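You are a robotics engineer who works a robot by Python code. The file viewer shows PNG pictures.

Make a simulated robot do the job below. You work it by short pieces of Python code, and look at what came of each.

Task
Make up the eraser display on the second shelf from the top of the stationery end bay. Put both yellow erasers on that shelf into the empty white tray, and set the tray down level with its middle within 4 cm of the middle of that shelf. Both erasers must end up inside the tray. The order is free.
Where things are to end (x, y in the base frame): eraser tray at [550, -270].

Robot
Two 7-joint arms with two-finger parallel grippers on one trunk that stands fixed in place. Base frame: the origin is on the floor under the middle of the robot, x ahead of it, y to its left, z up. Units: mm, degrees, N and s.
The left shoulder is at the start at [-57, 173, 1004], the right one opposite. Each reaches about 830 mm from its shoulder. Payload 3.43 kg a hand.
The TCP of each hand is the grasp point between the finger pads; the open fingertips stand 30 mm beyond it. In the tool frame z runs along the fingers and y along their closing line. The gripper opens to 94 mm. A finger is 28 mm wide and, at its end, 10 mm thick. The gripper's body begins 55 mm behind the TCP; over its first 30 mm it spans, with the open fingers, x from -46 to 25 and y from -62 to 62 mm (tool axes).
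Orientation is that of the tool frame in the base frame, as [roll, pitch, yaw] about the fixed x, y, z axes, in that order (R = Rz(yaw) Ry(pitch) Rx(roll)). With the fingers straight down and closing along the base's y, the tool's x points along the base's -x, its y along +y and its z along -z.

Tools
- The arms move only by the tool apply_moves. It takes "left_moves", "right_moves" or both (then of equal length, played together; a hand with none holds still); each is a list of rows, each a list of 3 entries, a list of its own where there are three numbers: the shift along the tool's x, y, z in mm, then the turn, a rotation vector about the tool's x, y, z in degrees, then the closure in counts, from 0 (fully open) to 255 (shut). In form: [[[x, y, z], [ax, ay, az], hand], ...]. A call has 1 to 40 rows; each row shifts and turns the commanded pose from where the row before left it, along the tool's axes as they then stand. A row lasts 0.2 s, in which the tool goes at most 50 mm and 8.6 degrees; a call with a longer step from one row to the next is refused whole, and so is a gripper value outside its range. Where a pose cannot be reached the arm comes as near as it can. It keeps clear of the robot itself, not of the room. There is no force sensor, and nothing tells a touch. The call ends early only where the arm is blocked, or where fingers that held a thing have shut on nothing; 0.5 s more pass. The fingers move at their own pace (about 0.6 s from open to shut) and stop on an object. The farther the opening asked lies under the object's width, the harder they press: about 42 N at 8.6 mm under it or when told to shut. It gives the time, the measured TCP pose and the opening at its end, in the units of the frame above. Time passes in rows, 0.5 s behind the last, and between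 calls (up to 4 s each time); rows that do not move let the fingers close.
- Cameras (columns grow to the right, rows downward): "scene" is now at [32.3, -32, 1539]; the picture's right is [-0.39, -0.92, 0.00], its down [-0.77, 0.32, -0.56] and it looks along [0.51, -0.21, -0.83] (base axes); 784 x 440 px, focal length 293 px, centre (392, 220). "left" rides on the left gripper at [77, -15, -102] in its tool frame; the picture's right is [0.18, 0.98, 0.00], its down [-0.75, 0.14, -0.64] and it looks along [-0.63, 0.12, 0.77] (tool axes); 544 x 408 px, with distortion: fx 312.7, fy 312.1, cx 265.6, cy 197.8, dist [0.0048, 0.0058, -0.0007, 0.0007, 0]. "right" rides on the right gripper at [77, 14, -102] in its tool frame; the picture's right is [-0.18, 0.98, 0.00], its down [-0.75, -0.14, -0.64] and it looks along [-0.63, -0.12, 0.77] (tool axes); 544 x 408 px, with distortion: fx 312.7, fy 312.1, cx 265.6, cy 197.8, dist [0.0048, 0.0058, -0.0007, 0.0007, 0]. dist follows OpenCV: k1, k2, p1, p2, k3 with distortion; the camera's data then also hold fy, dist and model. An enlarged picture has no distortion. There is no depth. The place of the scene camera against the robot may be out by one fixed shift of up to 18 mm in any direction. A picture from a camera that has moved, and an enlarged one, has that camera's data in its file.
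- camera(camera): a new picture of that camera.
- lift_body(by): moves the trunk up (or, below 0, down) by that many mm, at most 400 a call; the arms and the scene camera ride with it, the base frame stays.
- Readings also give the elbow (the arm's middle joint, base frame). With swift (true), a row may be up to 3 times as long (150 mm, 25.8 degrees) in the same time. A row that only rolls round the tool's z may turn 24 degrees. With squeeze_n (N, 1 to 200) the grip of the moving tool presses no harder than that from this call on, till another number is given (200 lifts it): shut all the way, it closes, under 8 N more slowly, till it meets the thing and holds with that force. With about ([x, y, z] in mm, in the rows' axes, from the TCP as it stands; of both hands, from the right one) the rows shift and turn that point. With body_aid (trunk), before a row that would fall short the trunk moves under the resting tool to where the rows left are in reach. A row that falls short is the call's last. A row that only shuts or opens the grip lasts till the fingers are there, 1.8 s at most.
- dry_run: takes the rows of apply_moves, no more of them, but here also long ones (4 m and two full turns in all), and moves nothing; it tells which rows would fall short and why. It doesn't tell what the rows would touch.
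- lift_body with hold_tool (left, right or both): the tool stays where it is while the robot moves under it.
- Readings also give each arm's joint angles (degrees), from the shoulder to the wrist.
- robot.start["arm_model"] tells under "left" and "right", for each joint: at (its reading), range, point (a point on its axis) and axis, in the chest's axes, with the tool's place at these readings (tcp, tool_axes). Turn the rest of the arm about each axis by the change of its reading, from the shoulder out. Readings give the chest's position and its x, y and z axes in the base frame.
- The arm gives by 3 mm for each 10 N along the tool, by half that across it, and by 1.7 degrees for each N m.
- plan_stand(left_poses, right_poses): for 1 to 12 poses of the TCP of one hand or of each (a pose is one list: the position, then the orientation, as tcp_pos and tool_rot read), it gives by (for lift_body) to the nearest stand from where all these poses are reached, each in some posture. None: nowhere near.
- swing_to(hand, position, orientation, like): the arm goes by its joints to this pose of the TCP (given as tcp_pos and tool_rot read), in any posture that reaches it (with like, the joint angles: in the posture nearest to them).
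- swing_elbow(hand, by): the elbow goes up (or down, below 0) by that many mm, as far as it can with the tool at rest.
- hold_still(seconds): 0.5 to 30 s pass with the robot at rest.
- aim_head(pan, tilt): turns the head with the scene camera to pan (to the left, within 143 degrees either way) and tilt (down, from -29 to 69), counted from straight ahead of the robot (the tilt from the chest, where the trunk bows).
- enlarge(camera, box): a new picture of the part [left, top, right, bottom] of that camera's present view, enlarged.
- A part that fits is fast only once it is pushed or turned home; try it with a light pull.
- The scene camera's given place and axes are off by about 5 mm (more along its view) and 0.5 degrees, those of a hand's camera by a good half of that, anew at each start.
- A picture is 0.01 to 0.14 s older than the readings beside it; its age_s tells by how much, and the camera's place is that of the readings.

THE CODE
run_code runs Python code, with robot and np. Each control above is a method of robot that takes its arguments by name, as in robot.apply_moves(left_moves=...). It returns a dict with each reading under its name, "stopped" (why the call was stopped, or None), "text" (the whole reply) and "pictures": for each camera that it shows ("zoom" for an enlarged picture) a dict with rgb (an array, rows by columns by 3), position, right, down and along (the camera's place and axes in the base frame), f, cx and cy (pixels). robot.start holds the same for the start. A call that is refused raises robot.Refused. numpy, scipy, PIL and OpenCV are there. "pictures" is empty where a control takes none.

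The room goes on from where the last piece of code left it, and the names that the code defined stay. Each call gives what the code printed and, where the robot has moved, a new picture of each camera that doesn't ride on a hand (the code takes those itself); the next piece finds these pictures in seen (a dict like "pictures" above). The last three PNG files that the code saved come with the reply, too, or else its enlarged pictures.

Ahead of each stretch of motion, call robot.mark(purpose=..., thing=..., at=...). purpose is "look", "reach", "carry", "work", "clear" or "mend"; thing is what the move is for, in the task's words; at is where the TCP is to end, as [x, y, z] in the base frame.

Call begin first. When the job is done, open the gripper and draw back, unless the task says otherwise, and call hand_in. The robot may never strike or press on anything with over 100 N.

Request:
begin()

```text
The code runs in /workdir/runs/start0.
clock: 0.0
left_tcp_pos: [297.8, -6.2, 1186.3]
left_tool_rot: [-180.0, 0.1, -179.9]
left_finger_gap: 93.8
left_joint angles: [-48.8, 19.1, -2.4, 67.7, -19.4, 101.5, 42.5]
left_elbow: [77.6, 173.6, 1297.2]
right_tcp_pos: [211.5, -295.0, 1230.6]
right_tool_rot: [180.0, 0.0, 180.0]
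right_finger_gap: 94.3
right_joint angles: [28.4, -16.9, 25.2, 79.4, -12.6, 105.7, -9.5]
right_elbow: [-62.9, -241.7, 1321.9]
trunk travel left (down, up): [-281.0, 54.0]
chest position: [-86.7, 0.5, 1009.2]
chest axes: [[0.9899, 0.0002, -0.1421], [-0.0002, 1.0, 0.0], [0.1421, 0.0, 0.9899]]
head pan, tilt: [-22.8, 56.2]
at 0 s; pictures: scene
```

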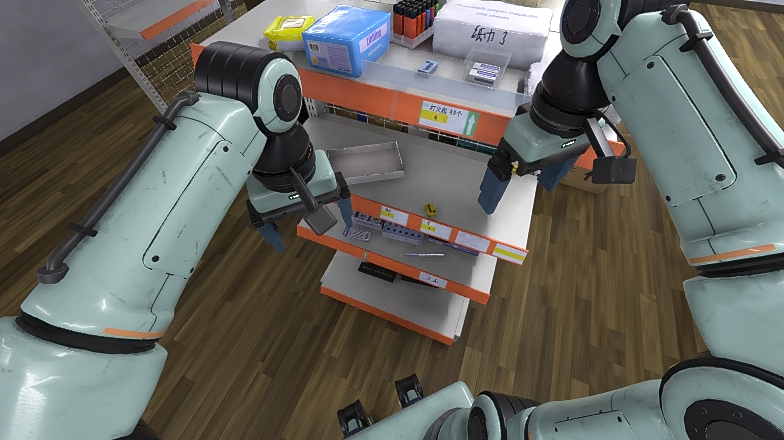

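```python
from PIL import Image
import json
print({k:v for k,v in robot.start.items() if k not in('pictures','text')})
p=robot.start['pictures']['scene']
print({k:v for k,v in p.items() if k!='rgb'})
def save(p,n,s=1):
    im=Image.fromarray(np.asarray(p['rgb']).astype(np.uint8))
    if s!=1: im=im.resize((int(im.width*s),int(im.height*s)),Image.LANCZOS)
    im.save(n)
z=robot.enlarge(camera='scene',box=[280,90,560,290])['pictures']['zoom']; save(z,'z.png'); print({k:v for k,v in z.items() if k!='rgb'}, z['rgb'].shape)
l=robot.camera(camera='left')['pictures']['left']; save(l,'l.png',2)
r=robot.camera(camera='right')['pictures']['right']; save(r,'r.png',2)
print({k:v for k,v in l.items() if k!='rgb'})
print({k:v for k,v in r.items() if k!='rgb'})
```

```text
{'stopped': None, 'clock': 0.0, 'left_tcp_pos': [297.8, -6.2, 1186.3], 'left_tool_rot': [-180.0, 0.1, -179.9], 'left_finger_gap': 93.8, 'left_joint angles': [-48.8, 19.1, -2.4, 67.7, -19.4, 101.5, 42.5], 'left_elbow': [77.6, 173.6, 1297.2], 'right_tcp_pos': [211.5, -295.0, 1230.6], 'right_tool_rot': [180.0, 0.0, 180.0], 'right_finger_gap': 94.3, 'right_joint angles': [28.4, -16.9, 25.2, 79.4, -12.6, 105.7, -9.5], 'right_elbow': [-62.9, -241.7, 1321.9], 'trunk travel left (down, up)': [-281.0, 54.0], 'chest position': [-86.7, 0.5, 1009.2], 'chest axes': [[0.9899, 0.0002, -0.1421], [-0.0002, 1.0, 0.0], [0.1421, 0.0, 0.9899]], 'head pan, tilt': [-22.8, 56.2], 'arm_model': {'left': {'at': [-48.77, 19.06, -2.4, 67.69, -19.4, 101.54, 42.48], 'range': [[-129.0, 129.0], [-84.0, 118.0], [-147.0, 147.0], [2.0, 147.0], [-164.0, 164.0], [-115.0, 115.0], [-172.0, 172.0]], 'point': [[30.0, 119.2, -148.5], [30.0, 173.4, 0.0], [50.8, 182.5, 94.0], [122.6, 176.8, 310.8], [186.3, 127.0, 372.5], [325.2, -6.8, 433.6], [335.3, -6.8, 364.3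]], 'axis': [[0.0, 0.3429, 0.9394], [0.7521, 0.6191, -0.226], [-0.2153, -0.0933, -0.9721], [0.7254, 0.6512, -0.2232], [-0.6866, 0.6613, -0.302], [0.6679, 0.7379, 0.0973], [-0.144, -0.0002, 0.9896]], 'slides': [False, False, False, False, False, False, False], 'tcp': [354.7, -6.8, 230.7], 'tool_axes': [[-0.9896, -0.0005, -0.144], [-0.0006, 1.0, 0.0001], [0.144, 0.0002, -0.9896]]}, 'right': {'at': [28.4, -16.87, 25.2, 79.42, -12.65, 105.74, -9.54], 'range': [[-129.0, 129.0], [-84.0, 118.0], [-147.0, 147.0], [2.0, 147.0], [-164.0, 164.0], [-115.0, 115.0], [-172.0, 172.0]], 'point': [[30.0, -119.2, -148.5], [30.0, -173.4, 0.0], [5.3, -192.6, 91.5], [-18.1, -241.9, 313.4], [52.5, -263.2, 383.3], [234.8, -295.4, 465.0], [244.8, -295.4, 395.8]], 'axis': [[0.0, 0.3429, -0.9394], [0.4756, 0.8264, 0.3016], [-0.2553, -0.1985, 0.9463], [0.0719, 0.9721, 0.2233], [0.9009, -0.1594, 0.4038], [0.1639, 0.9862, 0.0236], [0.1425, 0.0, -0.9898]], 'slides': [False, False, False, False, False, False, False], 'tcp': [264.0, -295.4, 262.1], 'tool_axes': [[-0.9898, -0.0002, -0.1425], [-0.0002, 1.0, 0.0], [0.1425, 0.0, -0.9898]]}}}
{'position': array([  32.3,  -32. , 1539. ]), 'right': array([-0.3867, -0.9222,  0.    ]), 'down': array([-0.7666,  0.3215, -0.5558]), 'along': array([ 0.5126, -0.215 , -0.8313]), 'f': 293.3, 'cx': 392.0, 'cy': 220.0, 'age_s': 0.118}
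{'position': array([  32.3,  -32. , 1539. ]), 'right': array([-0.3867, -0.9222,  0.    ]), 'down': array([-0.7666,  0.3215, -0.5558]), 'along': array([ 0.5126, -0.215 , -0.8313]), 'f': 645.3, 'cx': 330.4, 'cy': 286.0, 'age_s': 0.118} (440, 784, 3)
{'position': array([ 219.5,  -21.2, 1287.1]), 'right': array([-0.1865,  0.9825, -0.0011]), 'down': array([0.7513, 0.1434, 0.6441]), 'along': array([ 0.633 ,  0.1193, -0.7649]), 'f': 312.7, 'cx': 265.6, 'cy': 197.8, 'fy': 312.1, 'dist': array([ 0.0048,  0.0058, -0.0007,  0.0007,  0.    ]), 'model': 'radial', 'age_s': 0.11}
{'position': array([ 134.1, -280.4, 1331.6]), 'right': array([0.1844, 0.9829, 0.0013]), 'down': array([ 0.7531, -0.1421,  0.6423]), 'along': array([ 0.6315, -0.1175, -0.7664]), 'f': 312.7, 'cx': 265.6, 'cy': 197.8, 'fy': 312.1, 'dist': array([ 0.0048,  0.0058, -0.0007,  0.0007,  0.    ]), 'model': 'radial', 'age_s': 0.106}
at 0 s; pictures: z.png, l.png, r.png
```

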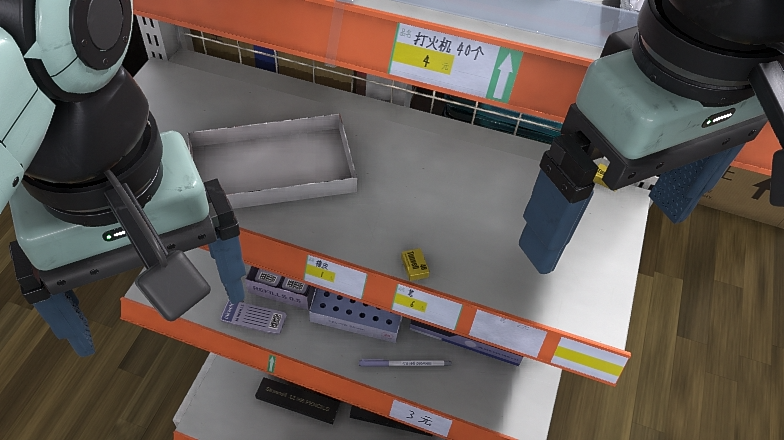

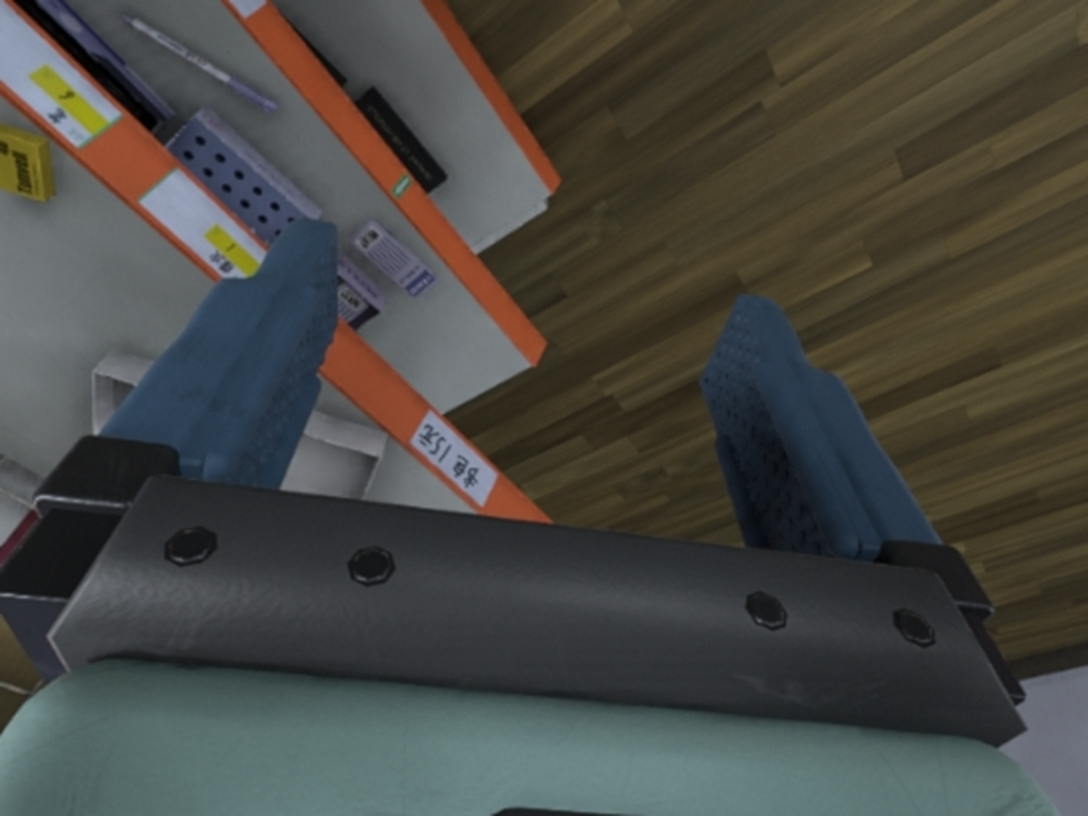

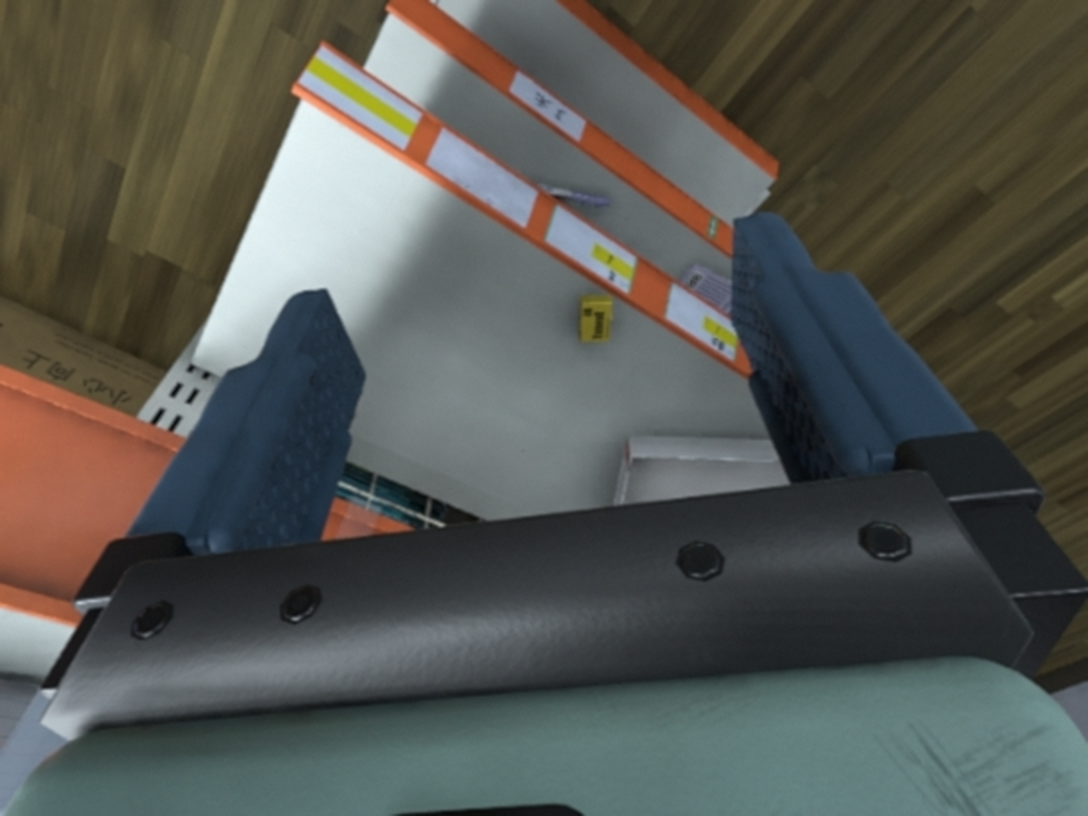

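```python
import cv2
from scipy.spatial.transform import Rotation as Rot
np.set_printoptions(precision=1,suppress=True)
def ray(p,u,v):
    if 'dist' in p and p['dist'] is not None:
        K=np.array([[p['f'],0,p['cx']],[0,p.get('fy',p['f']),p['cy']],[0,0,1]])
        x,y=cv2.undistortPoints(np.array([[[u,v]]],float),K,np.array(p['dist'],float))[0,0]
    else:
        x=(u-p['cx'])/p['f']; y=(v-p['cy'])/p['f']
    d=p['along']+x*p['right']+y*p['down']
    return np.array(p['position'],float), d/np.linalg.norm(d)
def onz(p,u,v,z):
    o,d=ray(p,u,v); return o+d*(z-o[2])/d[2]
def tri(*obs):
    A=np.zeros((3,3));b=np.zeros(3);rs=[]
    for p,u,v in obs:
        o,d=ray(p,u,v);M=np.eye(3)-np.outer(d,d);A+=M;b+=M@o;rs.append((o,M))
    x=np.linalg.solve(A,b)
    return x,[round(float(np.linalg.norm(M@(x-o))),1) for o,M in rs]
def proj(p,X):
    d=np.array(X,float)-p['position']; zc=d@p['along']
    return np.array([p['cx']+p['f']*(d@p['right'])/zc,p['cy']+p.get('fy',p['f'])*(d@p['down'])/zc])
z0=z;l0=l;r0=r;s0=p
print('eraser1',tri((z,415,262),(l,22/2,160/2),(r,596/2,320/2)))
print('shelf right front top corner',tri((z,631,353),(r,292/2,90/2)))
print('shelf right front bottom corner',tri((z,616,386),(r,323/2,42/2)))
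print('tray corner front right top',tri((z,356,179),(l,93/2,372/2),(r,629/2,457/2)))
za=robot.enlarge(camera='scene',box=[320,130,420,190])['pictures']['zoom']; save(za,'za.png')
zb=robot.enlarge(camera='scene',box=[470,140,560,200])['pictures']['zoom']; save(zb,'zb.png')
zc=robot.enlarge(camera='scene',box=[180,0,640,260])['pictures']['zoom']; save(zc,'zc.png',1.5)
```

```text
eraser1 (array([ 396.4, -282.7,  935.4]), [7.7, 5.1, 3.0])
shelf right front top corner (array([ 196.9, -423.4,  968.6]), [2.4, 2.4])
shelf right front bottom corner (array([ 182.6, -410.2,  932.1]), [3.2, 3.2])
tray corner front right top (array([ 532.7, -270.1,  949.5]), [5.6, 3.9, 1.8])
at 0 s; pictures: za.png, zb.png, zc.png
```

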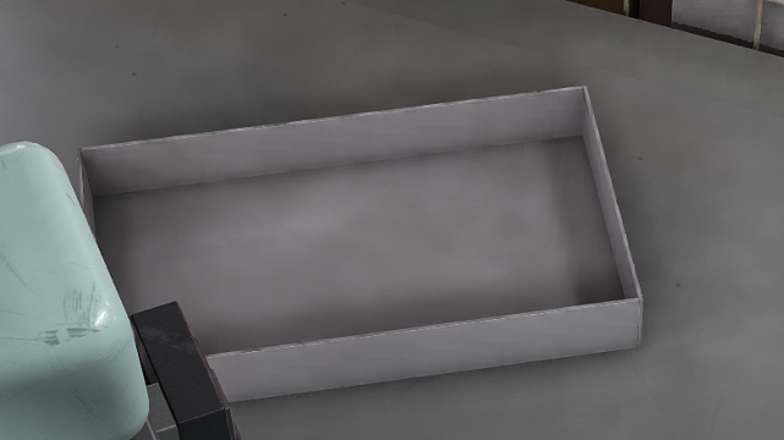

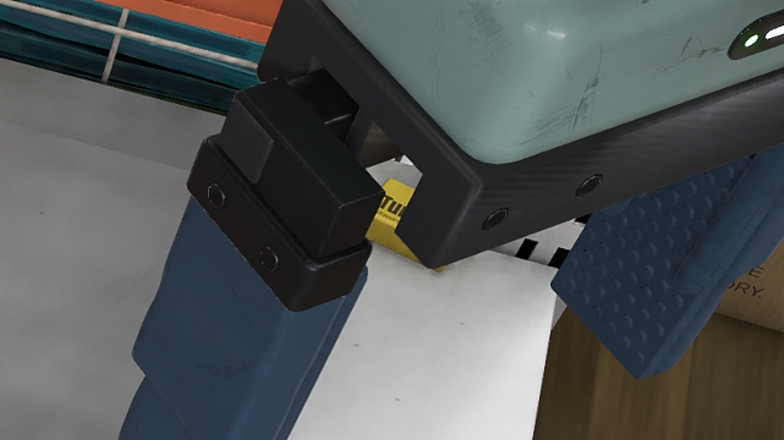

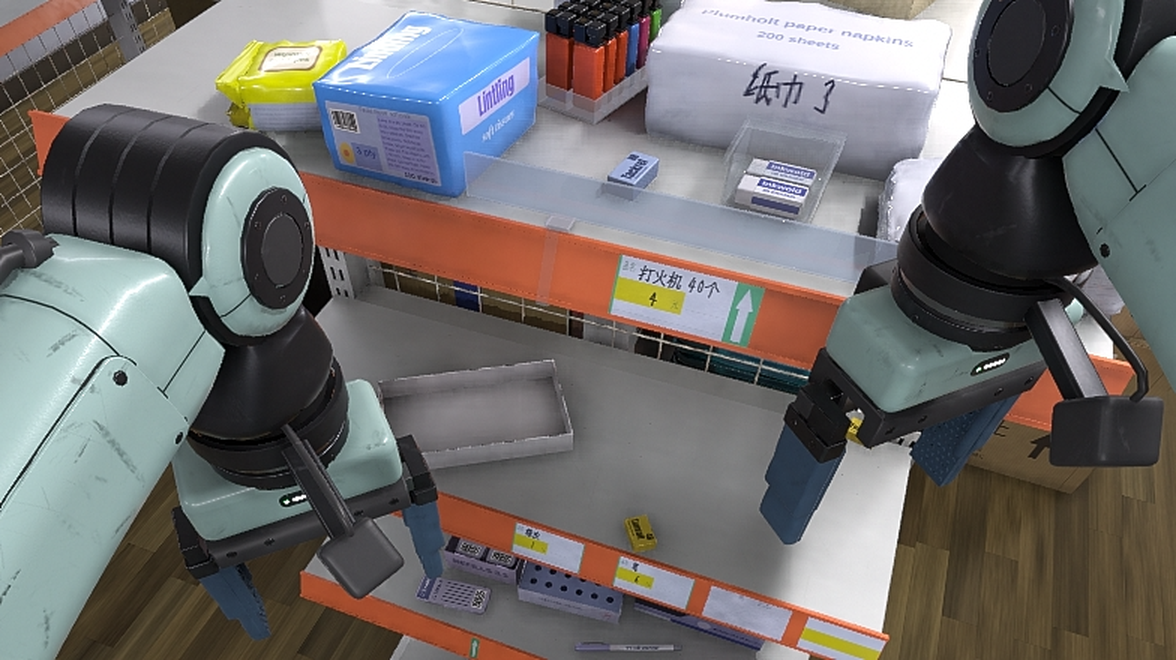

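```python
la=robot.enlarge(camera='left',box=[0,0,200,150])['pictures']['zoom']; save(la,'la.png',1.5)
ra=robot.enlarge(camera='right',box=[240,80,400,200])['pictures']['zoom']; save(ra,'ra.png',1.5)
zd=robot.enlarge(camera='scene',box=[350,190,470,270])['pictures']['zoom']; save(zd,'zd.png',1.5)
print(la['rgb'].shape,ra['rgb'].shape,zd['rgb'].shape)
```

```text
(410, 544, 3) (410, 544, 3) (440, 784, 3)
at 0 s; pictures: la.png, ra.png, zd.png
```

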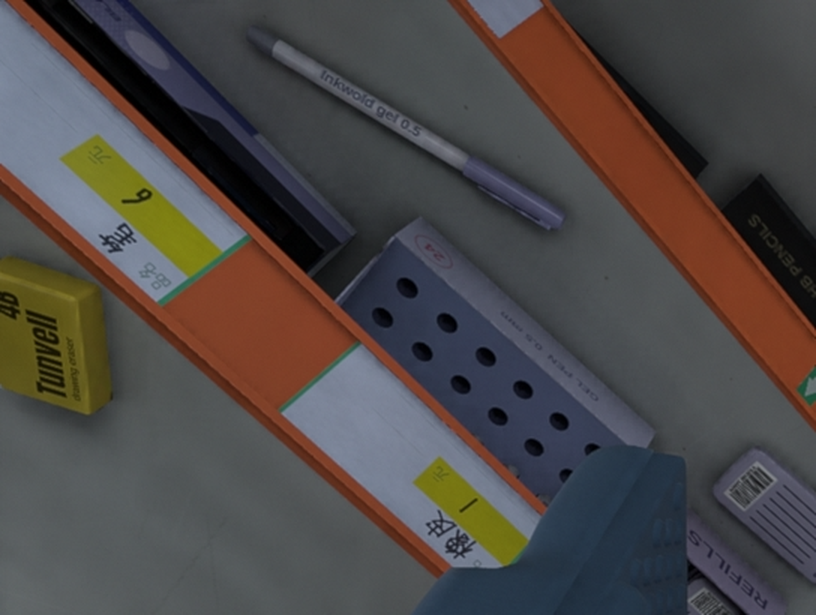

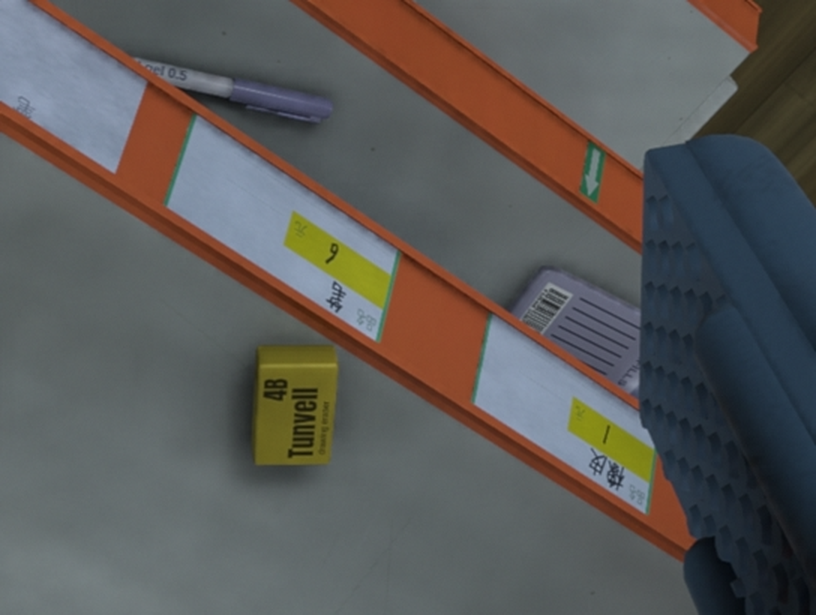

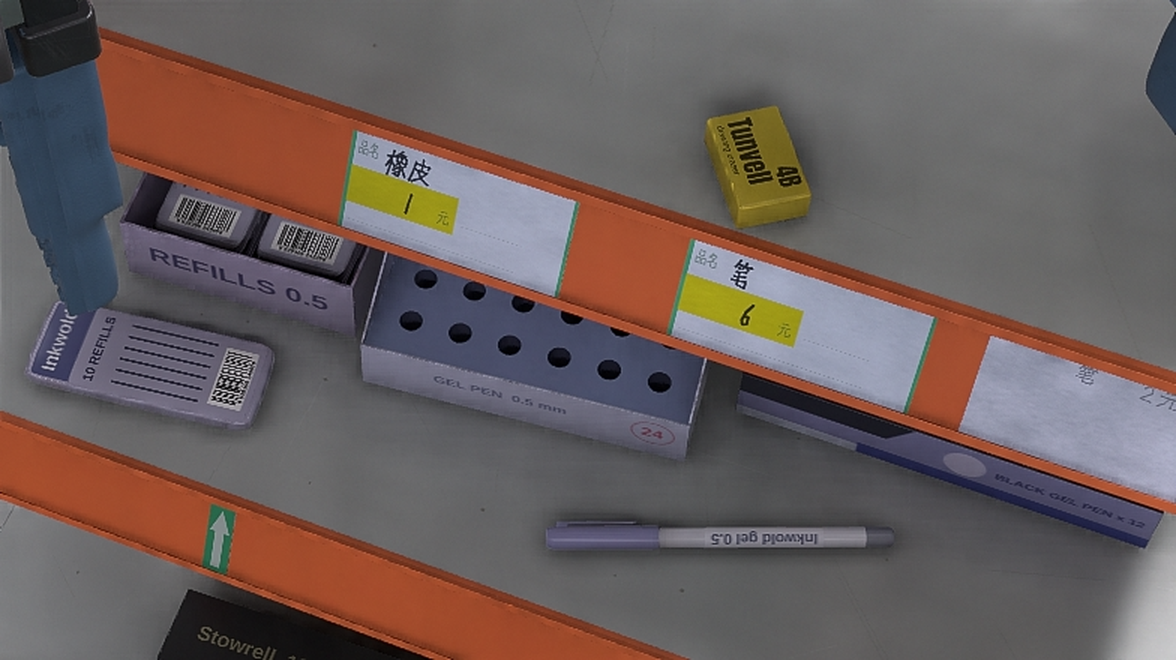

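```python
k=1.5
F={
'lab6_top_left':((162,304),(378,341),(692,239)),
'lab6_bot_left':((250,238),(400,251),(669,333)),
'lab1_top_right':((280,412),(473,401),(579,203)),
'lab1_bot_right':((358,342),(491,314),(559,295)),
'y6_topright':((61,158),(285,244),(803,311)),
'y6_botright':((98,135),(293,211),(795,347)),
'y1_topright':((414,482),(568,430),(459,198)),
'y1_botright':((440,457),(573,397),(452,235)),
'er_T_corner':((89,414),(329,464),(706,119)),
'pen_end':((562,220),(331,108),(547,535)),
}
P={}
for n,(a,b,c) in F.items():
    x,e=tri((la,a[0]/k,a[1]/k),(ra,b[0]/k,b[1]/k))
    o,d=ray(zd,c[0]/k,c[1]/k); res=(x-o)-d*((x-o)@d)
    P[n]=x
    print(n,x,e,'scene resid',res, tri((la,a[0]/k,a[1]/k),(ra,b[0]/k,b[1]/k),(zd,c[0]/k,c[1]/k)))
```

```text
lab6_top_left [ 388.8 -253.1  919.6] [0.8, 0.8] scene resid [ 3.2 11.3 -2.4] (array([ 386.1, -256.2,  923.2]), [5.0, 3.1, 7.6])
lab6_bot_left [ 377.5 -241.7  889. ] [1.0, 1.0] scene resid [ 3.5 11.9 -2.2] (array([ 374.6, -245. ,  893.2]), [5.4, 3.1, 7.9])
lab1_top_right [ 415.2 -226.5  920.3] [1.2, 1.2] scene resid [ 3.7 11.5 -1.5] (array([ 411.7, -229.7,  924.3]), [5.4, 2.8, 7.6])
lab1_bot_right [ 403.8 -215.4  889.8] [0.6, 0.6] scene resid [ 3.6 12.1 -1.6] (array([ 400.2, -218.7,  894.7]), [5.6, 2.7, 7.9])
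y6_topright [ 357.6 -276.1  909.3] [0.6, 0.6] scene resid [ 3.4 11.6 -3. ] (array([ 355.3, -279.4,  912.6]), [5.0, 3.4, 7.9])
y6_botright [ 353.8 -272.4  897.2] [0.6, 0.6] scene resid [ 4.  11.9 -2.7] (array([ 351.2, -275.8,  900.6]), [5.2, 3.5, 8.2])
y1_topright [ 438.1 -196.   909.5] [0.4, 0.4] scene resid [ 3.3 11.5 -1.1] (array([ 434.1, -199.2,  914.4]), [5.5, 2.2, 7.4])
y1_botright [ 434.2 -192.   897.7] [0.6, 0.6] scene resid [ 3.9 11.3 -0.6] (array([ 430. , -195.1,  902.6]), [5.5, 2.2, 7.4])
er_T_corner [ 418.9 -272.3  935. ] [0.4, 0.4] scene resid [ 3.2 10.2 -2.2] (array([ 416.4, -275.1,  937.8]), [4.4, 2.8, 6.9])
pen_end [ 452.  -243.2  606.3] [1.1, 1.1] scene resid [ 0.9 14.4 -3.1] (array([ 447. , -246.1,  618.8]), [6.8, 2.9, 9.0])
at 0 s; pictures: none, as the robot has not moved
```

```python
def corr(p,off):
    q=dict(p); q['position']=np.array(p['position'],float)+off; return q
OFF=np.array([3.5,11.3,-2.0])
from PIL import ImageDraw
def overlay(p,pts,n,s=1.5,lines=()):
    im=Image.fromarray(np.asarray(p['rgb']).astype(np.uint8)); im=im.resize((int(im.width*s),int(im.height*s)),Image.LANCZOS)
    d=ImageDraw.Draw(im)
    for X in pts:
        u,v=proj(p,X)*s; d.ellipse([u-2,v-2,u+2,v+2],fill=(255,0,0))
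    for A,B in lines:
        a=proj(p,A)*s;b=proj(p,B)*s; d.line([*a,*b],fill=(0,255,0))
    im.save(n)
ze=robot.enlarge(camera='scene',box=[240,180,380,270])['pictures']['zoom']
zf=robot.enlarge(camera='scene',box=[460,140,600,230])['pictures']['zoom']
def tips(c): return [np.array(c)+[dx,sy*dy,-30] for dx in(-7,7) for sy in(-1,1) for dy in(47,57)]
overlay(corr(ze,OFF),tips([297.8,-6.2,1186.3]),'ze.png')
overlay(corr(zf,OFF),tips([211.5,-295,1230.6]),'zf.png')
```

```text
at 0 s; pictures: ze.png, zf.png
```

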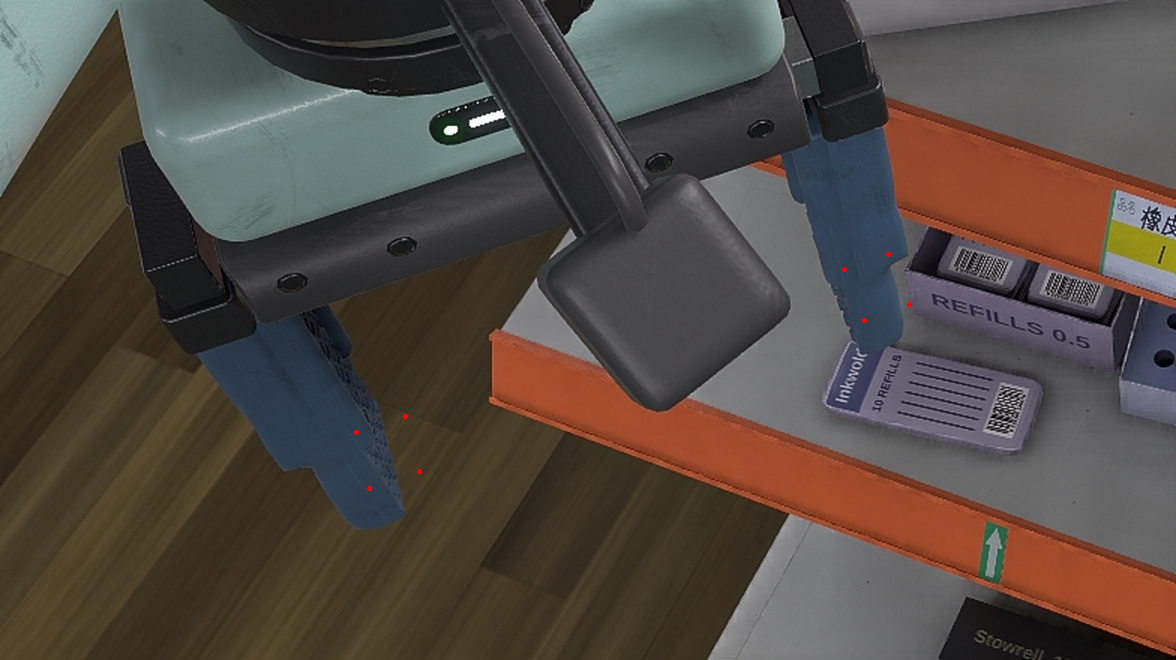

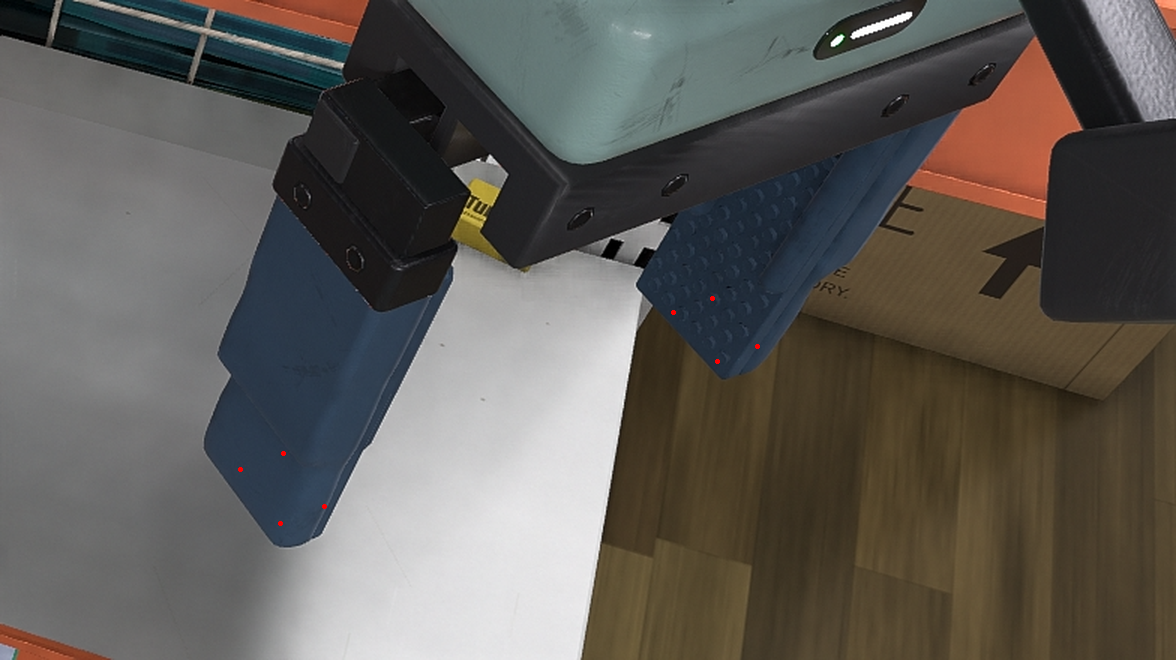

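```python
from scipy.optimize import least_squares
obs=[(zd,P[n],np.array(F[n][2])/k,1.0) for n in F]
Lc=np.array([297.8,-6.2,1186.3]);Rc=np.array([211.5,-295,1230.6])
obs+=[(ze,Lc+[-12,52,-29],np.array([381,523])/k,.7),(ze,Lc+[-12,-52,-29],np.array([884,347])/k,.7),
      (zf,Rc+[-12,52,-29],np.array([302,541])/k,.7),(zf,Rc+[-13,-47,-29],np.array([724,379])/k,.7),(zf,Rc+[13,-47,-29],np.array([637,286])/k,.7)]
def corr2(p,x):
    q=dict(p);R=Rot.from_rotvec(np.radians(x[3:])).as_matrix()
    q['position']=np.array(p['position'],float)+x[:3]
    for a in('right','down','along'): q[a]=R@p[a]
    return q
def res(x):
    r=[]
    for p_,X,uv,w in obs:
        q=corr2(p_,x); dist=np.linalg.norm(X-q['position'])
        r+=list(w*(proj(q,X)-uv)/q['f']*dist)
    return np.array(r+list(x[:3]/12)+list(x[3:]/0.4))
sol=least_squares(res,np.zeros(6)); print(sol.x.round(2).tolist(),res(sol.x))
CX=sol.x
C=lambda p:corr2(p,CX)
A_=np.array([1,1,0])/2**.5; D_=np.array([1,-1,0])/2**.5
def st(X): return np.array([X@A_,X@D_,X[2]])
def xyz(s,t,z): return s*A_+t*D_+np.array([0,0,z])
for n in P: print(n,st(P[n]))
Z=C(z0)
print('front right top',st(tri((Z,631,353),(r0,292/2,90/2))[0]), st(onz(r0,146,45,922)),st(onz(Z,631,353,922)))
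print('back right',st(tri((C(zf),643/k,268/k),(r0,193/2,366/2))[0]), st(onz(r0,193/2,366/2,920)),st(onz(C(zf),643/k,268/k,920)))
print('back left',st(onz(Z,148,62,920)))
print('eraser2',st(onz(C(zf),480/k,205/k,935)))
x,e=tri((C(za),640,298),(l0,93/2,372/2),(r0,629/2,457/2));print('tray',st(x),e)
for uv in[(640,298),(585,87),(80,149),(210,354)]: print(uv,st(onz(C(za),*uv,x[2])))
for uv in[(640,347),(583,135),(95,196),(230,402)]: print(uv,st(onz(C(za),*uv,920)))
rb=robot.enlarge(camera='right',box=[0,150,260,345])['pictures']['zoom']; save(rb,'rb.png',2)
zg=robot.enlarge(camera='scene',box=[560,110,680,200])['pictures']['zoom']; save(zg,'zg.png',1.5)
lb=robot.enlarge(camera='left',box=[0,130,240,310])['pictures']['zoom']; save(lb,'lb.png',2)
```

```text
[5.56, 3.53, 2.27, 0.83, 0.15, -0.22] [-0.2  0.2 -0.5 -0.1 -0.6 -0.3 -0.7 -0.1 -0.5  0.1 -0.9 -0.5 -0.4 -0.
 -0.3 -0.9  0.5 -0.4  1.4  1.4  1.4 -0.5 -0.2 -0.3  0.1 -0.   0.5  0.5
  1.   0.9  0.5  0.3  0.2  2.1  0.4 -0.6]
lab6_top_left [ 96.  453.9 919.6]
lab6_bot_left [ 96.  437.9 889. ]
lab1_top_right [133.4 453.8 920.3]
lab1_bot_right [133.2 437.8 889.8]
y6_topright [ 57.6 448.1 909.3]
y6_botright [ 57.5 442.8 897.2]
y1_topright [171.2 448.4 909.5]
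y1_botright [171.3 442.8 897.7]
er_T_corner [103.7 488.7 935. ]
pen_end [147.7 491.6 606.3]
front right top [-163.9  457.2  925.8] [-165.   458.5  922. ] [-164.5  460.   922. ]
back right [-157.6  714.2  913.2] [-156.6  708.5  920. ] [-155.9  705.8  920. ]
back left [572.2 694.9 920. ]
eraser2 [-91. 700. 935.]
tray [190.  568.8 946.5] [1.0, 0.8, 0.4]
(640, 298) [190.4 567.7 946.5]
(585, 87) [251.2 666.1 946.5]
(80, 149) [423.5 561.2 946.5]
(210, 354) [327.1 484.6 946.5]
(640, 347) [189.6 567.4 920. ]
(583, 135) [252.4 666.8 920. ]
(95, 196) [423.3 562.6 920. ]
(230, 402) [323.4 485.5 920. ]
at 0 s; pictures: rb.png, zg.png, lb.png
```

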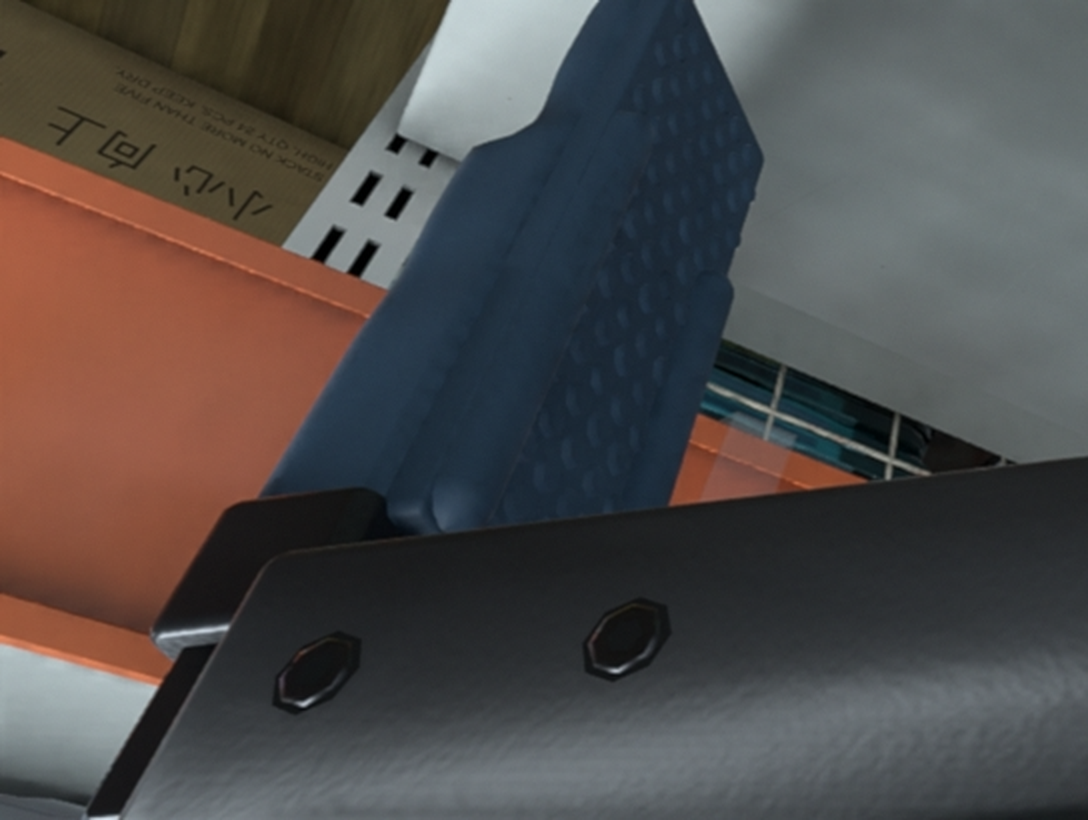

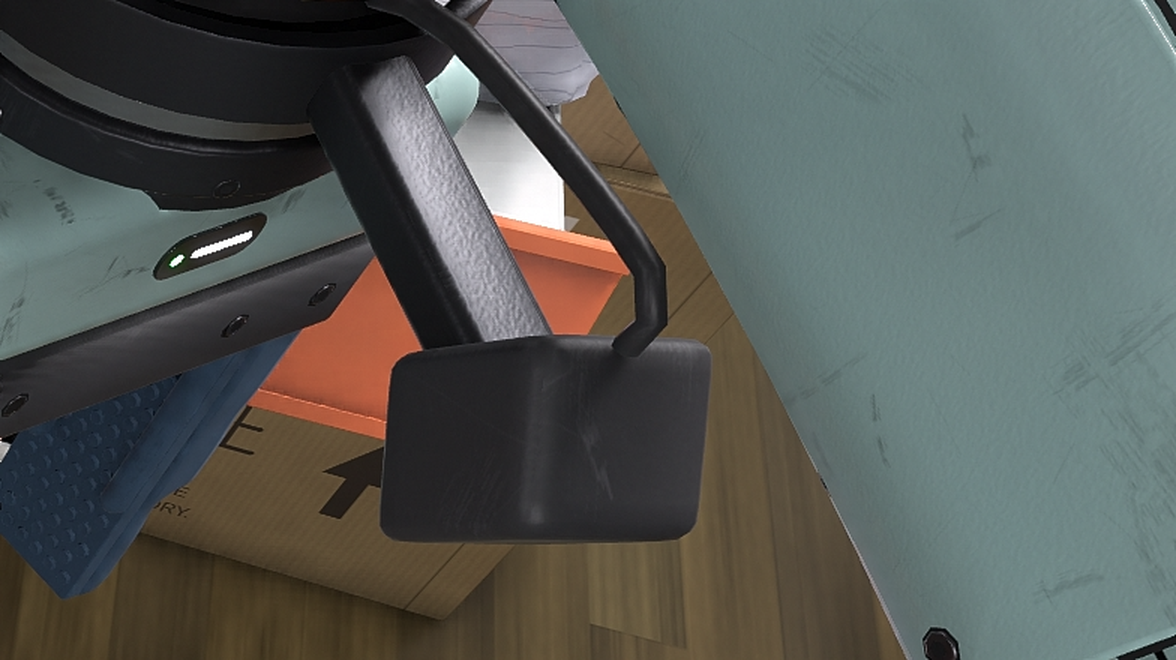

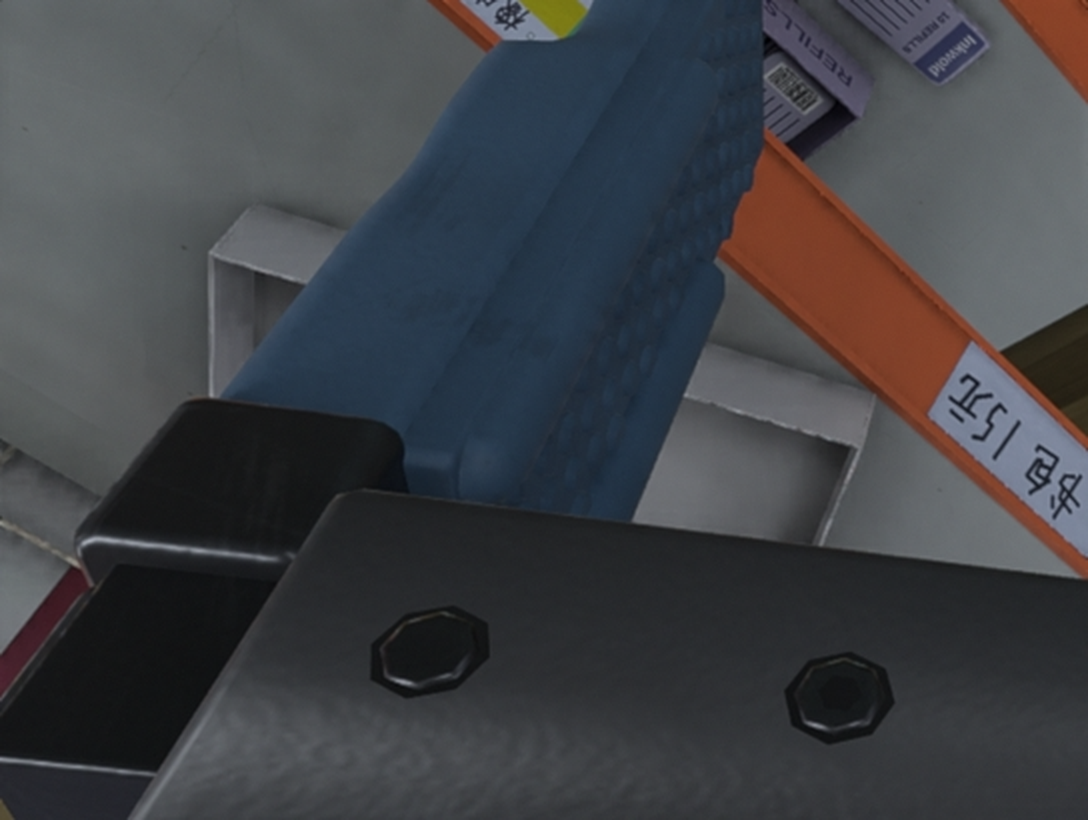

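```python
def line_tz(*obs):
    A=[];b=[]
    for p_,u,v in obs:
        o,d=ray(p_,u,v); o=st(o);d=st(d)
        n=np.array([-d[2],d[1]]);n/=np.linalg.norm(n);A.append(n);b.append(n@o[1:])
    x=np.linalg.lstsq(np.array(A),np.array(b),rcond=None)[0]; return x,np.array(A)@x-b
print('top strip lower edge',line_tz((rb,0,138/2),(rb,385/2,290/2),(rb,865/2,478/2),(C(zg),250/k,405/k),(C(zg),384/k,438/k),(Z,200,33),(Z,555,121)))
print('top strip upper edge',line_tz((rb,0,642/2),(rb,160/2,685/2),(C(zg),495/k,215/k),(C(zg),608/k,241/k)))
print('top strip upper front edge',line_tz((rb,0,592/2),(rb,150/2,633/2),(C(zg),510/k,248/k),(C(zg),627/k,274/k)))
print(st(onz(lb,862/2,446/2,946.5)),st(onz(lb,875/2,393/2,920)),st(onz(lb,210/2,253/2,946.5)),st(onz(lb,252/2,205/2,920)))
# eraser 1
for nm,p_,uvs in [('r',ra,[(256,464),(329,464),(337,362),(258,364)]),('s',C(zd),[(777,106),(706,119),(735,207),(811,193)])]:
    print(nm,[st(onz(p_,u/k,v/k,935)) for u,v in uvs])
print('bottom',[st(onz(ra,u/k,v/k,920)) for u,v in [(336,346),(259,347)]],[st(onz(C(zd),u/k,v/k,920)) for u,v in [(738,228),(808,215)]])
print('shoulders',st(np.array([-57,173,1004])),st(np.array([-57,-173,1004])))
print('tcp',st(Lc),st(Rc))
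print('back wall foot',st(onz(Z,300,86,920)),st(onz(Z,520,135,920)),st(onz(C(zf),0,98/k,920)),st(onz(C(zf),270/k,168/k,920)))
print('back edge',line_tz((C(zf),0,36/k),(C(zf),305/k,113/k),(rb,725/2,338/2),(rb,1000/2,458/2)))
print('back foot',line_tz((C(zf),0,98/k),(C(zf),270/k,168/k),(rb,740/2,290/2),(rb,1000/2,403/2)))
zh=robot.enlarge(camera='scene',box=[500,150,550,180])['pictures']['zoom']; save(zh,'zh.png',1.5)
```

```text
top strip lower edge (array([ 434.5, 1215.9]), array([-0.1, -0. ,  0.3, -0.2, -0.3,  0.6, -0.3]))
top strip upper edge (array([ 447.6, 1261.8]), array([-0.,  0., -0.,  0.]))
top strip upper front edge (array([ 441.8, 1260. ]), array([-0.1,  0.1,  0.1, -0.1]))
[362.6 462.7 946.5] [362.6 463.1 920. ] [189.5 569.  946.5] [189.8 570.8 920. ]
r [array([ 85.1, 500.7, 935. ]), array([103.3, 488.3, 935. ]), array([ 82.7, 459.2, 935. ]), array([ 64.4, 472.5, 935. ])]
s [array([ 85., 501., 935.]), array([103.9, 488.1, 935. ]), array([ 85.3, 460. , 935. ]), array([ 65.4, 473.3, 935. ])]
bottom [array([ 86. , 461.3, 920. ]), array([ 67.4, 474.5, 920. ])] [array([ 83.9, 463.1, 920. ]), array([ 65.3, 475.6, 920. ])]
shoulders [  82.  -162.6 1004. ] [-162.6   82.  1004. ]
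tcp [ 206.2  215.  1186.3] [ -59.   358.1 1230.6]
back wall foot [337.7 727.7 920. ] [ 19.7 743.9 920. ] [ 95.9 705.2 920. ] [-13.6 706.2 920. ]
back edge (array([800.1, 867. ]), array([ 0.6, -0.3,  0.8, -1.1]))
back foot (array([786.4, 843.9]), array([ 0.4, -0.4, -0.3,  0.3]))
at 0 s; pictures: zh.png
```

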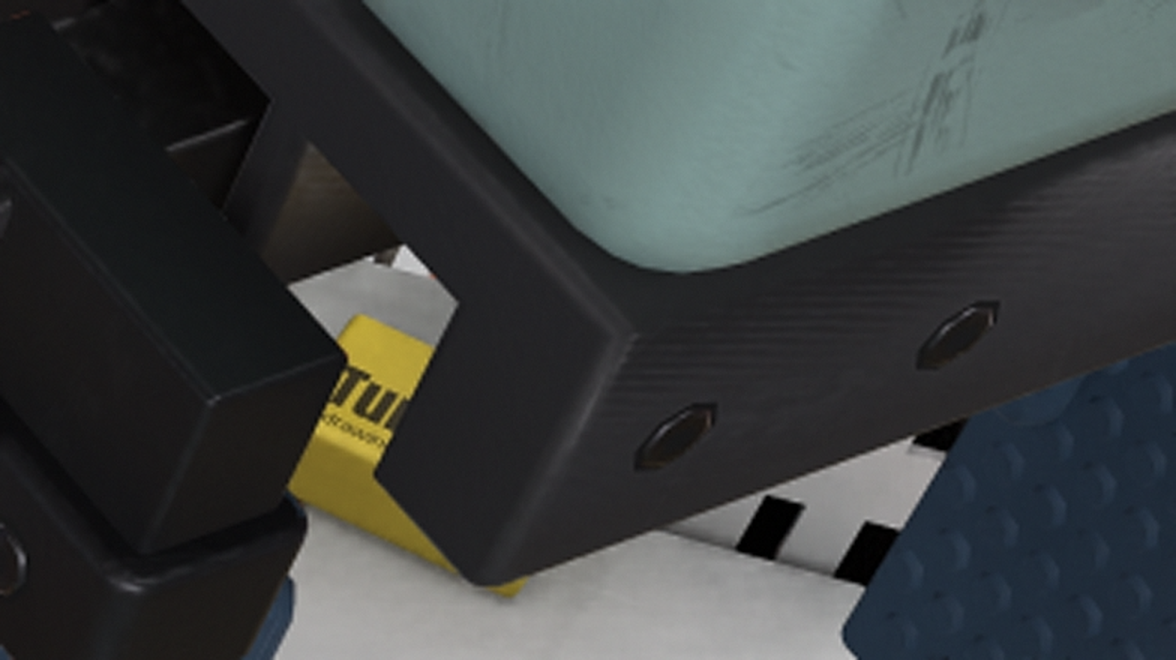

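```python
AM=robot.start['arm_model']; S=robot.start
def fk(q,side='right',rd=None):
    rd=rd or S
    m=AM[side]; R=np.eye(3);T=np.zeros(3);pts=[]
    for i in range(7):
        pt=np.array(m['point'][i]);ax=np.array(m['axis'][i]);ax=ax/np.linalg.norm(ax)
        pts.append(R@pt+T)
        Ri=Rot.from_rotvec(ax*np.radians(q[i]-m['at'][i])).as_matrix()
        T=R@(pt-Ri@pt)+T;R=R@Ri
    Cw=np.array(rd['chest axes']).T;c=np.array(rd['chest position'])
    tcp=Cw@(R@np.array(m['tcp'])+T)+c
    Rt=Cw@R@np.array(m['tool_axes']).T
    return tcp,Rt,[Cw@p_+c for p_ in pts]
q0=np.array(AM['right']['at']);t_,R_,pts=fk(q0);print(t_,R_.round(3).tolist(),[st(p_) for p_ in pts])
def ori(head,pitch):
    # head: degrees from the bay's depth direction toward its left; pitch: fingers below horizontal
    yaw=np.radians(head-45);th=np.radians(pitch)
    f=np.array([np.cos(yaw),np.sin(yaw),0]);zz=f*np.cos(th)+np.array([0,0,-np.sin(th)]);yy=np.array([-f[1],f[0],0])
    return np.column_stack([np.cross(yy,zz),yy,zz])
rpy=lambda R:Rot.from_matrix(R).as_euler('xyz',degrees=True)
Rm=lambda e:Rot.from_euler('xyz',e,degrees=True).as_matrix()
RNG=np.array(AM['right']['range'])
def ik(X,R,qi,ez=None,rd=None):
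    def f(q):
        t,Rt,pts=fk(q,rd=rd)
        r=list(t-X)+list(200*Rot.from_matrix(Rt@R.T).as_rotvec())+list(0.01*(q-qi))
        if ez is not None:r.append(0.2*(pts[3][2]-ez))
        return r
    s=least_squares(f,np.clip(qi,RNG[:,0]+1,RNG[:,1]-1),bounds=(RNG[:,0],RNG[:,1]))
    t,Rt,pts=fk(s.x,rd=rd);return s.x,np.linalg.norm(t-X),st(pts[3]),st(pts[5])
print([st(onz(C(zh),u/k,v/k,zz)) for u,v,zz in[(290,495,920),(512,598,920),(355,315,935),(305,425,935),(660,530,920),(862,586,920)]])
for nm,X,h,pi in[('preE1',xyz(30,400,1010),35,55),('E1',xyz(77,470,954),35,55),('drop',xyz(280,570,957),32,55),('wall',xyz(215,610,958),32,55),('set',xyz(98,570,958),0,55),('E2',xyz(-100,680,954),-5,55)]:
    for ez in(1250,1150,1080,1000):
        print(nm,ez,*ik(X,ori(h,pi),q0,ez))
def row(Xa,Ra,Xb,Rb,g):
    return [(Ra.T@(Xb-Xa)).tolist(),np.degrees(Rot.from_matrix(Ra.T@Rb).as_rotvec()).tolist(),int(round(g))]
X0=np.array(S['right_tcp_pos']);R0=Rm(S['right_tool_rot'])
d=robot.dry_run(right_moves=[row(X0,R0,xyz(30,400,1010),ori(35,55),120)]);print(d)
```

```text
[ 211.9 -294.8 1231.1] [[-1.0, -0.0, 0.0], [-0.0, 1.0, 0.0], [-0.0, 0.0, -1.0]] [array([-139.1,   28.7,  857.9]), array([-162.5,   82. , 1004.9]), array([-184.2,   87.5, 1099. ]), array([-213.1,  128.2, 1322. ]), array([-171.8,  199.7, 1381.2]), array([ -58.7,  358.3, 1436.1]), array([ -58.6,  358.3, 1366.2])]
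[array([-86.2, 694.8, 920. ]), array([-115.1,  687.4,  920. ]), array([-86.5, 713.1, 935. ]), array([-83.7, 691.7, 935. ]), array([-130.9,  705.8,  920. ]), array([-155.8,  705.5,  920. ])]
preE1 1250 [-58.9 -26.7 -42.1 134.1 -73.9  49.1  60.9] 0.008336136627923702 [-317.9  226.7 1250.2] [ -37.5  303.7 1178. ]
preE1 1150 [-88.1 -46.1 -52.7 134.1 -85.8  75.9  66.3] 0.0067758454653736415 [-335.6  314.8 1150.1] [ -37.5  303.7 1178. ]
preE1 1080 [-100.4  -58.8  -52.   134.1  -91.7   92.9   66.6] 0.0059842144127469354 [-315.4  358.  1080.1] [ -37.5  303.7 1178. ]
preE1 1000 [-113.9  -73.6  -47.5  134.1  -99.1  113.3   64.7] 0.005788229195837425 [-262.5  390.5 1000.1] [ -37.5  303.7 1177.9]
E1 1250 [ 84.2  18.4  91.1 123.1 -83.7  37.7  65.1] 0.008118206249492685 [-244.   278.2 1250. ] [   9.6  373.7 1122. ]
E1 1150 [ 78.9  42.8 101.9 123.1 -96.1  63.8  65.2] 0.004140976152271581 [-287.3  343.9 1150. ] [   9.6  373.7 1122. ]
E1 1080 [  74.1   56.7  107.8  123.1 -102.5   79.    62.5] 0.0030702678566748164 [-287.2  371.9 1080. ] [   9.5  373.7 1122. ]
E1 1000 [  67.4   71.9  115.2  123.1 -110.5   95.8   57.6] 0.0020667272486905304 [-263.7  390.1 1000.1] [   9.5  373.7 1121.9]
drop 1250 [-23.9  41.  -31.2  67.9 -13.1  33.1  21.2] 1.6082019307267763 [  14.2  263.1 1207.9] [ 215.9  468.7 1124.8]
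drop 1150 [ 16.7  45.   45.1  66.9 -79.   55.8  50.2] 0.00348235465301367 [ -56.5  352.  1150.1] [ 217.7  470.3 1124.9]
drop 1080 [  26.7   59.6   78.2   66.9 -104.8   73.7   49.5] 0.0020505457824307387 [ -65.2  382.1 1080.1] [ 217.7  470.3 1124.9]
drop 1000 [  25.8   77.7  107.4   66.9 -132.2   90.9   40.2] 0.00569409557432275 [ -40.3  382.4 1000.2] [ 217.7  470.3 1124.9]
wall 1250 [-18.2  36.1 -32.4  71.9  -5.3  30.3   8.1] 1.1382301812213047 [ -17.9  279.6 1217.7] [ 151.7  509.  1125.9]
wall 1150 [ 30.3  42.6  53.8  71.3 -79.2  54.1  44.4] 0.00380994661062575 [-109.5  367.2 1150.1] [ 152.7  510.3 1125.9]
wall 1080 [  38.1   57.6   83.    71.3 -102.4   71.5   44.1] 0.0022149535425049433 [-120.   394.6 1080.1] [ 152.7  510.3 1125.9]
wall 1000 [  36.1   75.4  108.9   71.3 -126.8   89.    36. ] 0.0040743303188517845 [ -95.7  399.4 1000.2] [ 152.7  510.3 1125.9]
set 1250 [ 11.1  19.6  12.3  95.8 -69.4  46.9  82.7] 0.004047969110226314 [-121.7  290.6 1250. ] [  98.   452.5 1126. ]
set 1150 [ 51.9  41.6  78.   95.8 -98.4  78.1  86.4] 0.003530769649892108 [-189.4  370.8 1150.1] [  98.   452.5 1126. ]
set 1080 [  53.4   56.4   93.6   95.8 -111.5   93.5   82.3] 0.002382957624720385 [-192.8  396.1 1080.1] [  98.   452.5 1126. ]
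set 1000 [  49.8   72.8  108.6   95.8 -128.5  109.1   73.2] 0.0016830214584751914 [-170.1  406.2 1000.1] [  98.   452.5 1126. ]
E2 1250 [  7.9  19.1 -28.8  86.6 -24.1  25.9  32.2] 0.05157078999328547 [-139.1  295.5 1248. ] [ -89.8  562.8 1121.9]
E2 1150 [ 80.   40.7  83.5  86.6 -92.2  62.4  63.4] 0.005093952226490596 [-290.6  342.3 1150.1] [ -89.8  562.9 1122. ]
E2 1080 [  79.3   56.   100.5   86.6 -107.6   78.5   60.4] 0.0031818471793153536 [-308.1  361.9 1080.1] [ -89.8  562.9 1121.9]
E2 1000 [  73.2   72.   117.3   86.6 -125.5   94.9   52.2] 0.0017459487336131602 [-292.7  379.1 1000.1] [ -89.8  562.9 1121.9]
{'stopped': None, 'text': 'every row is in reach', 'every row is in reach': '', 'pictures': {}}
at 0 s; pictures: scene
```

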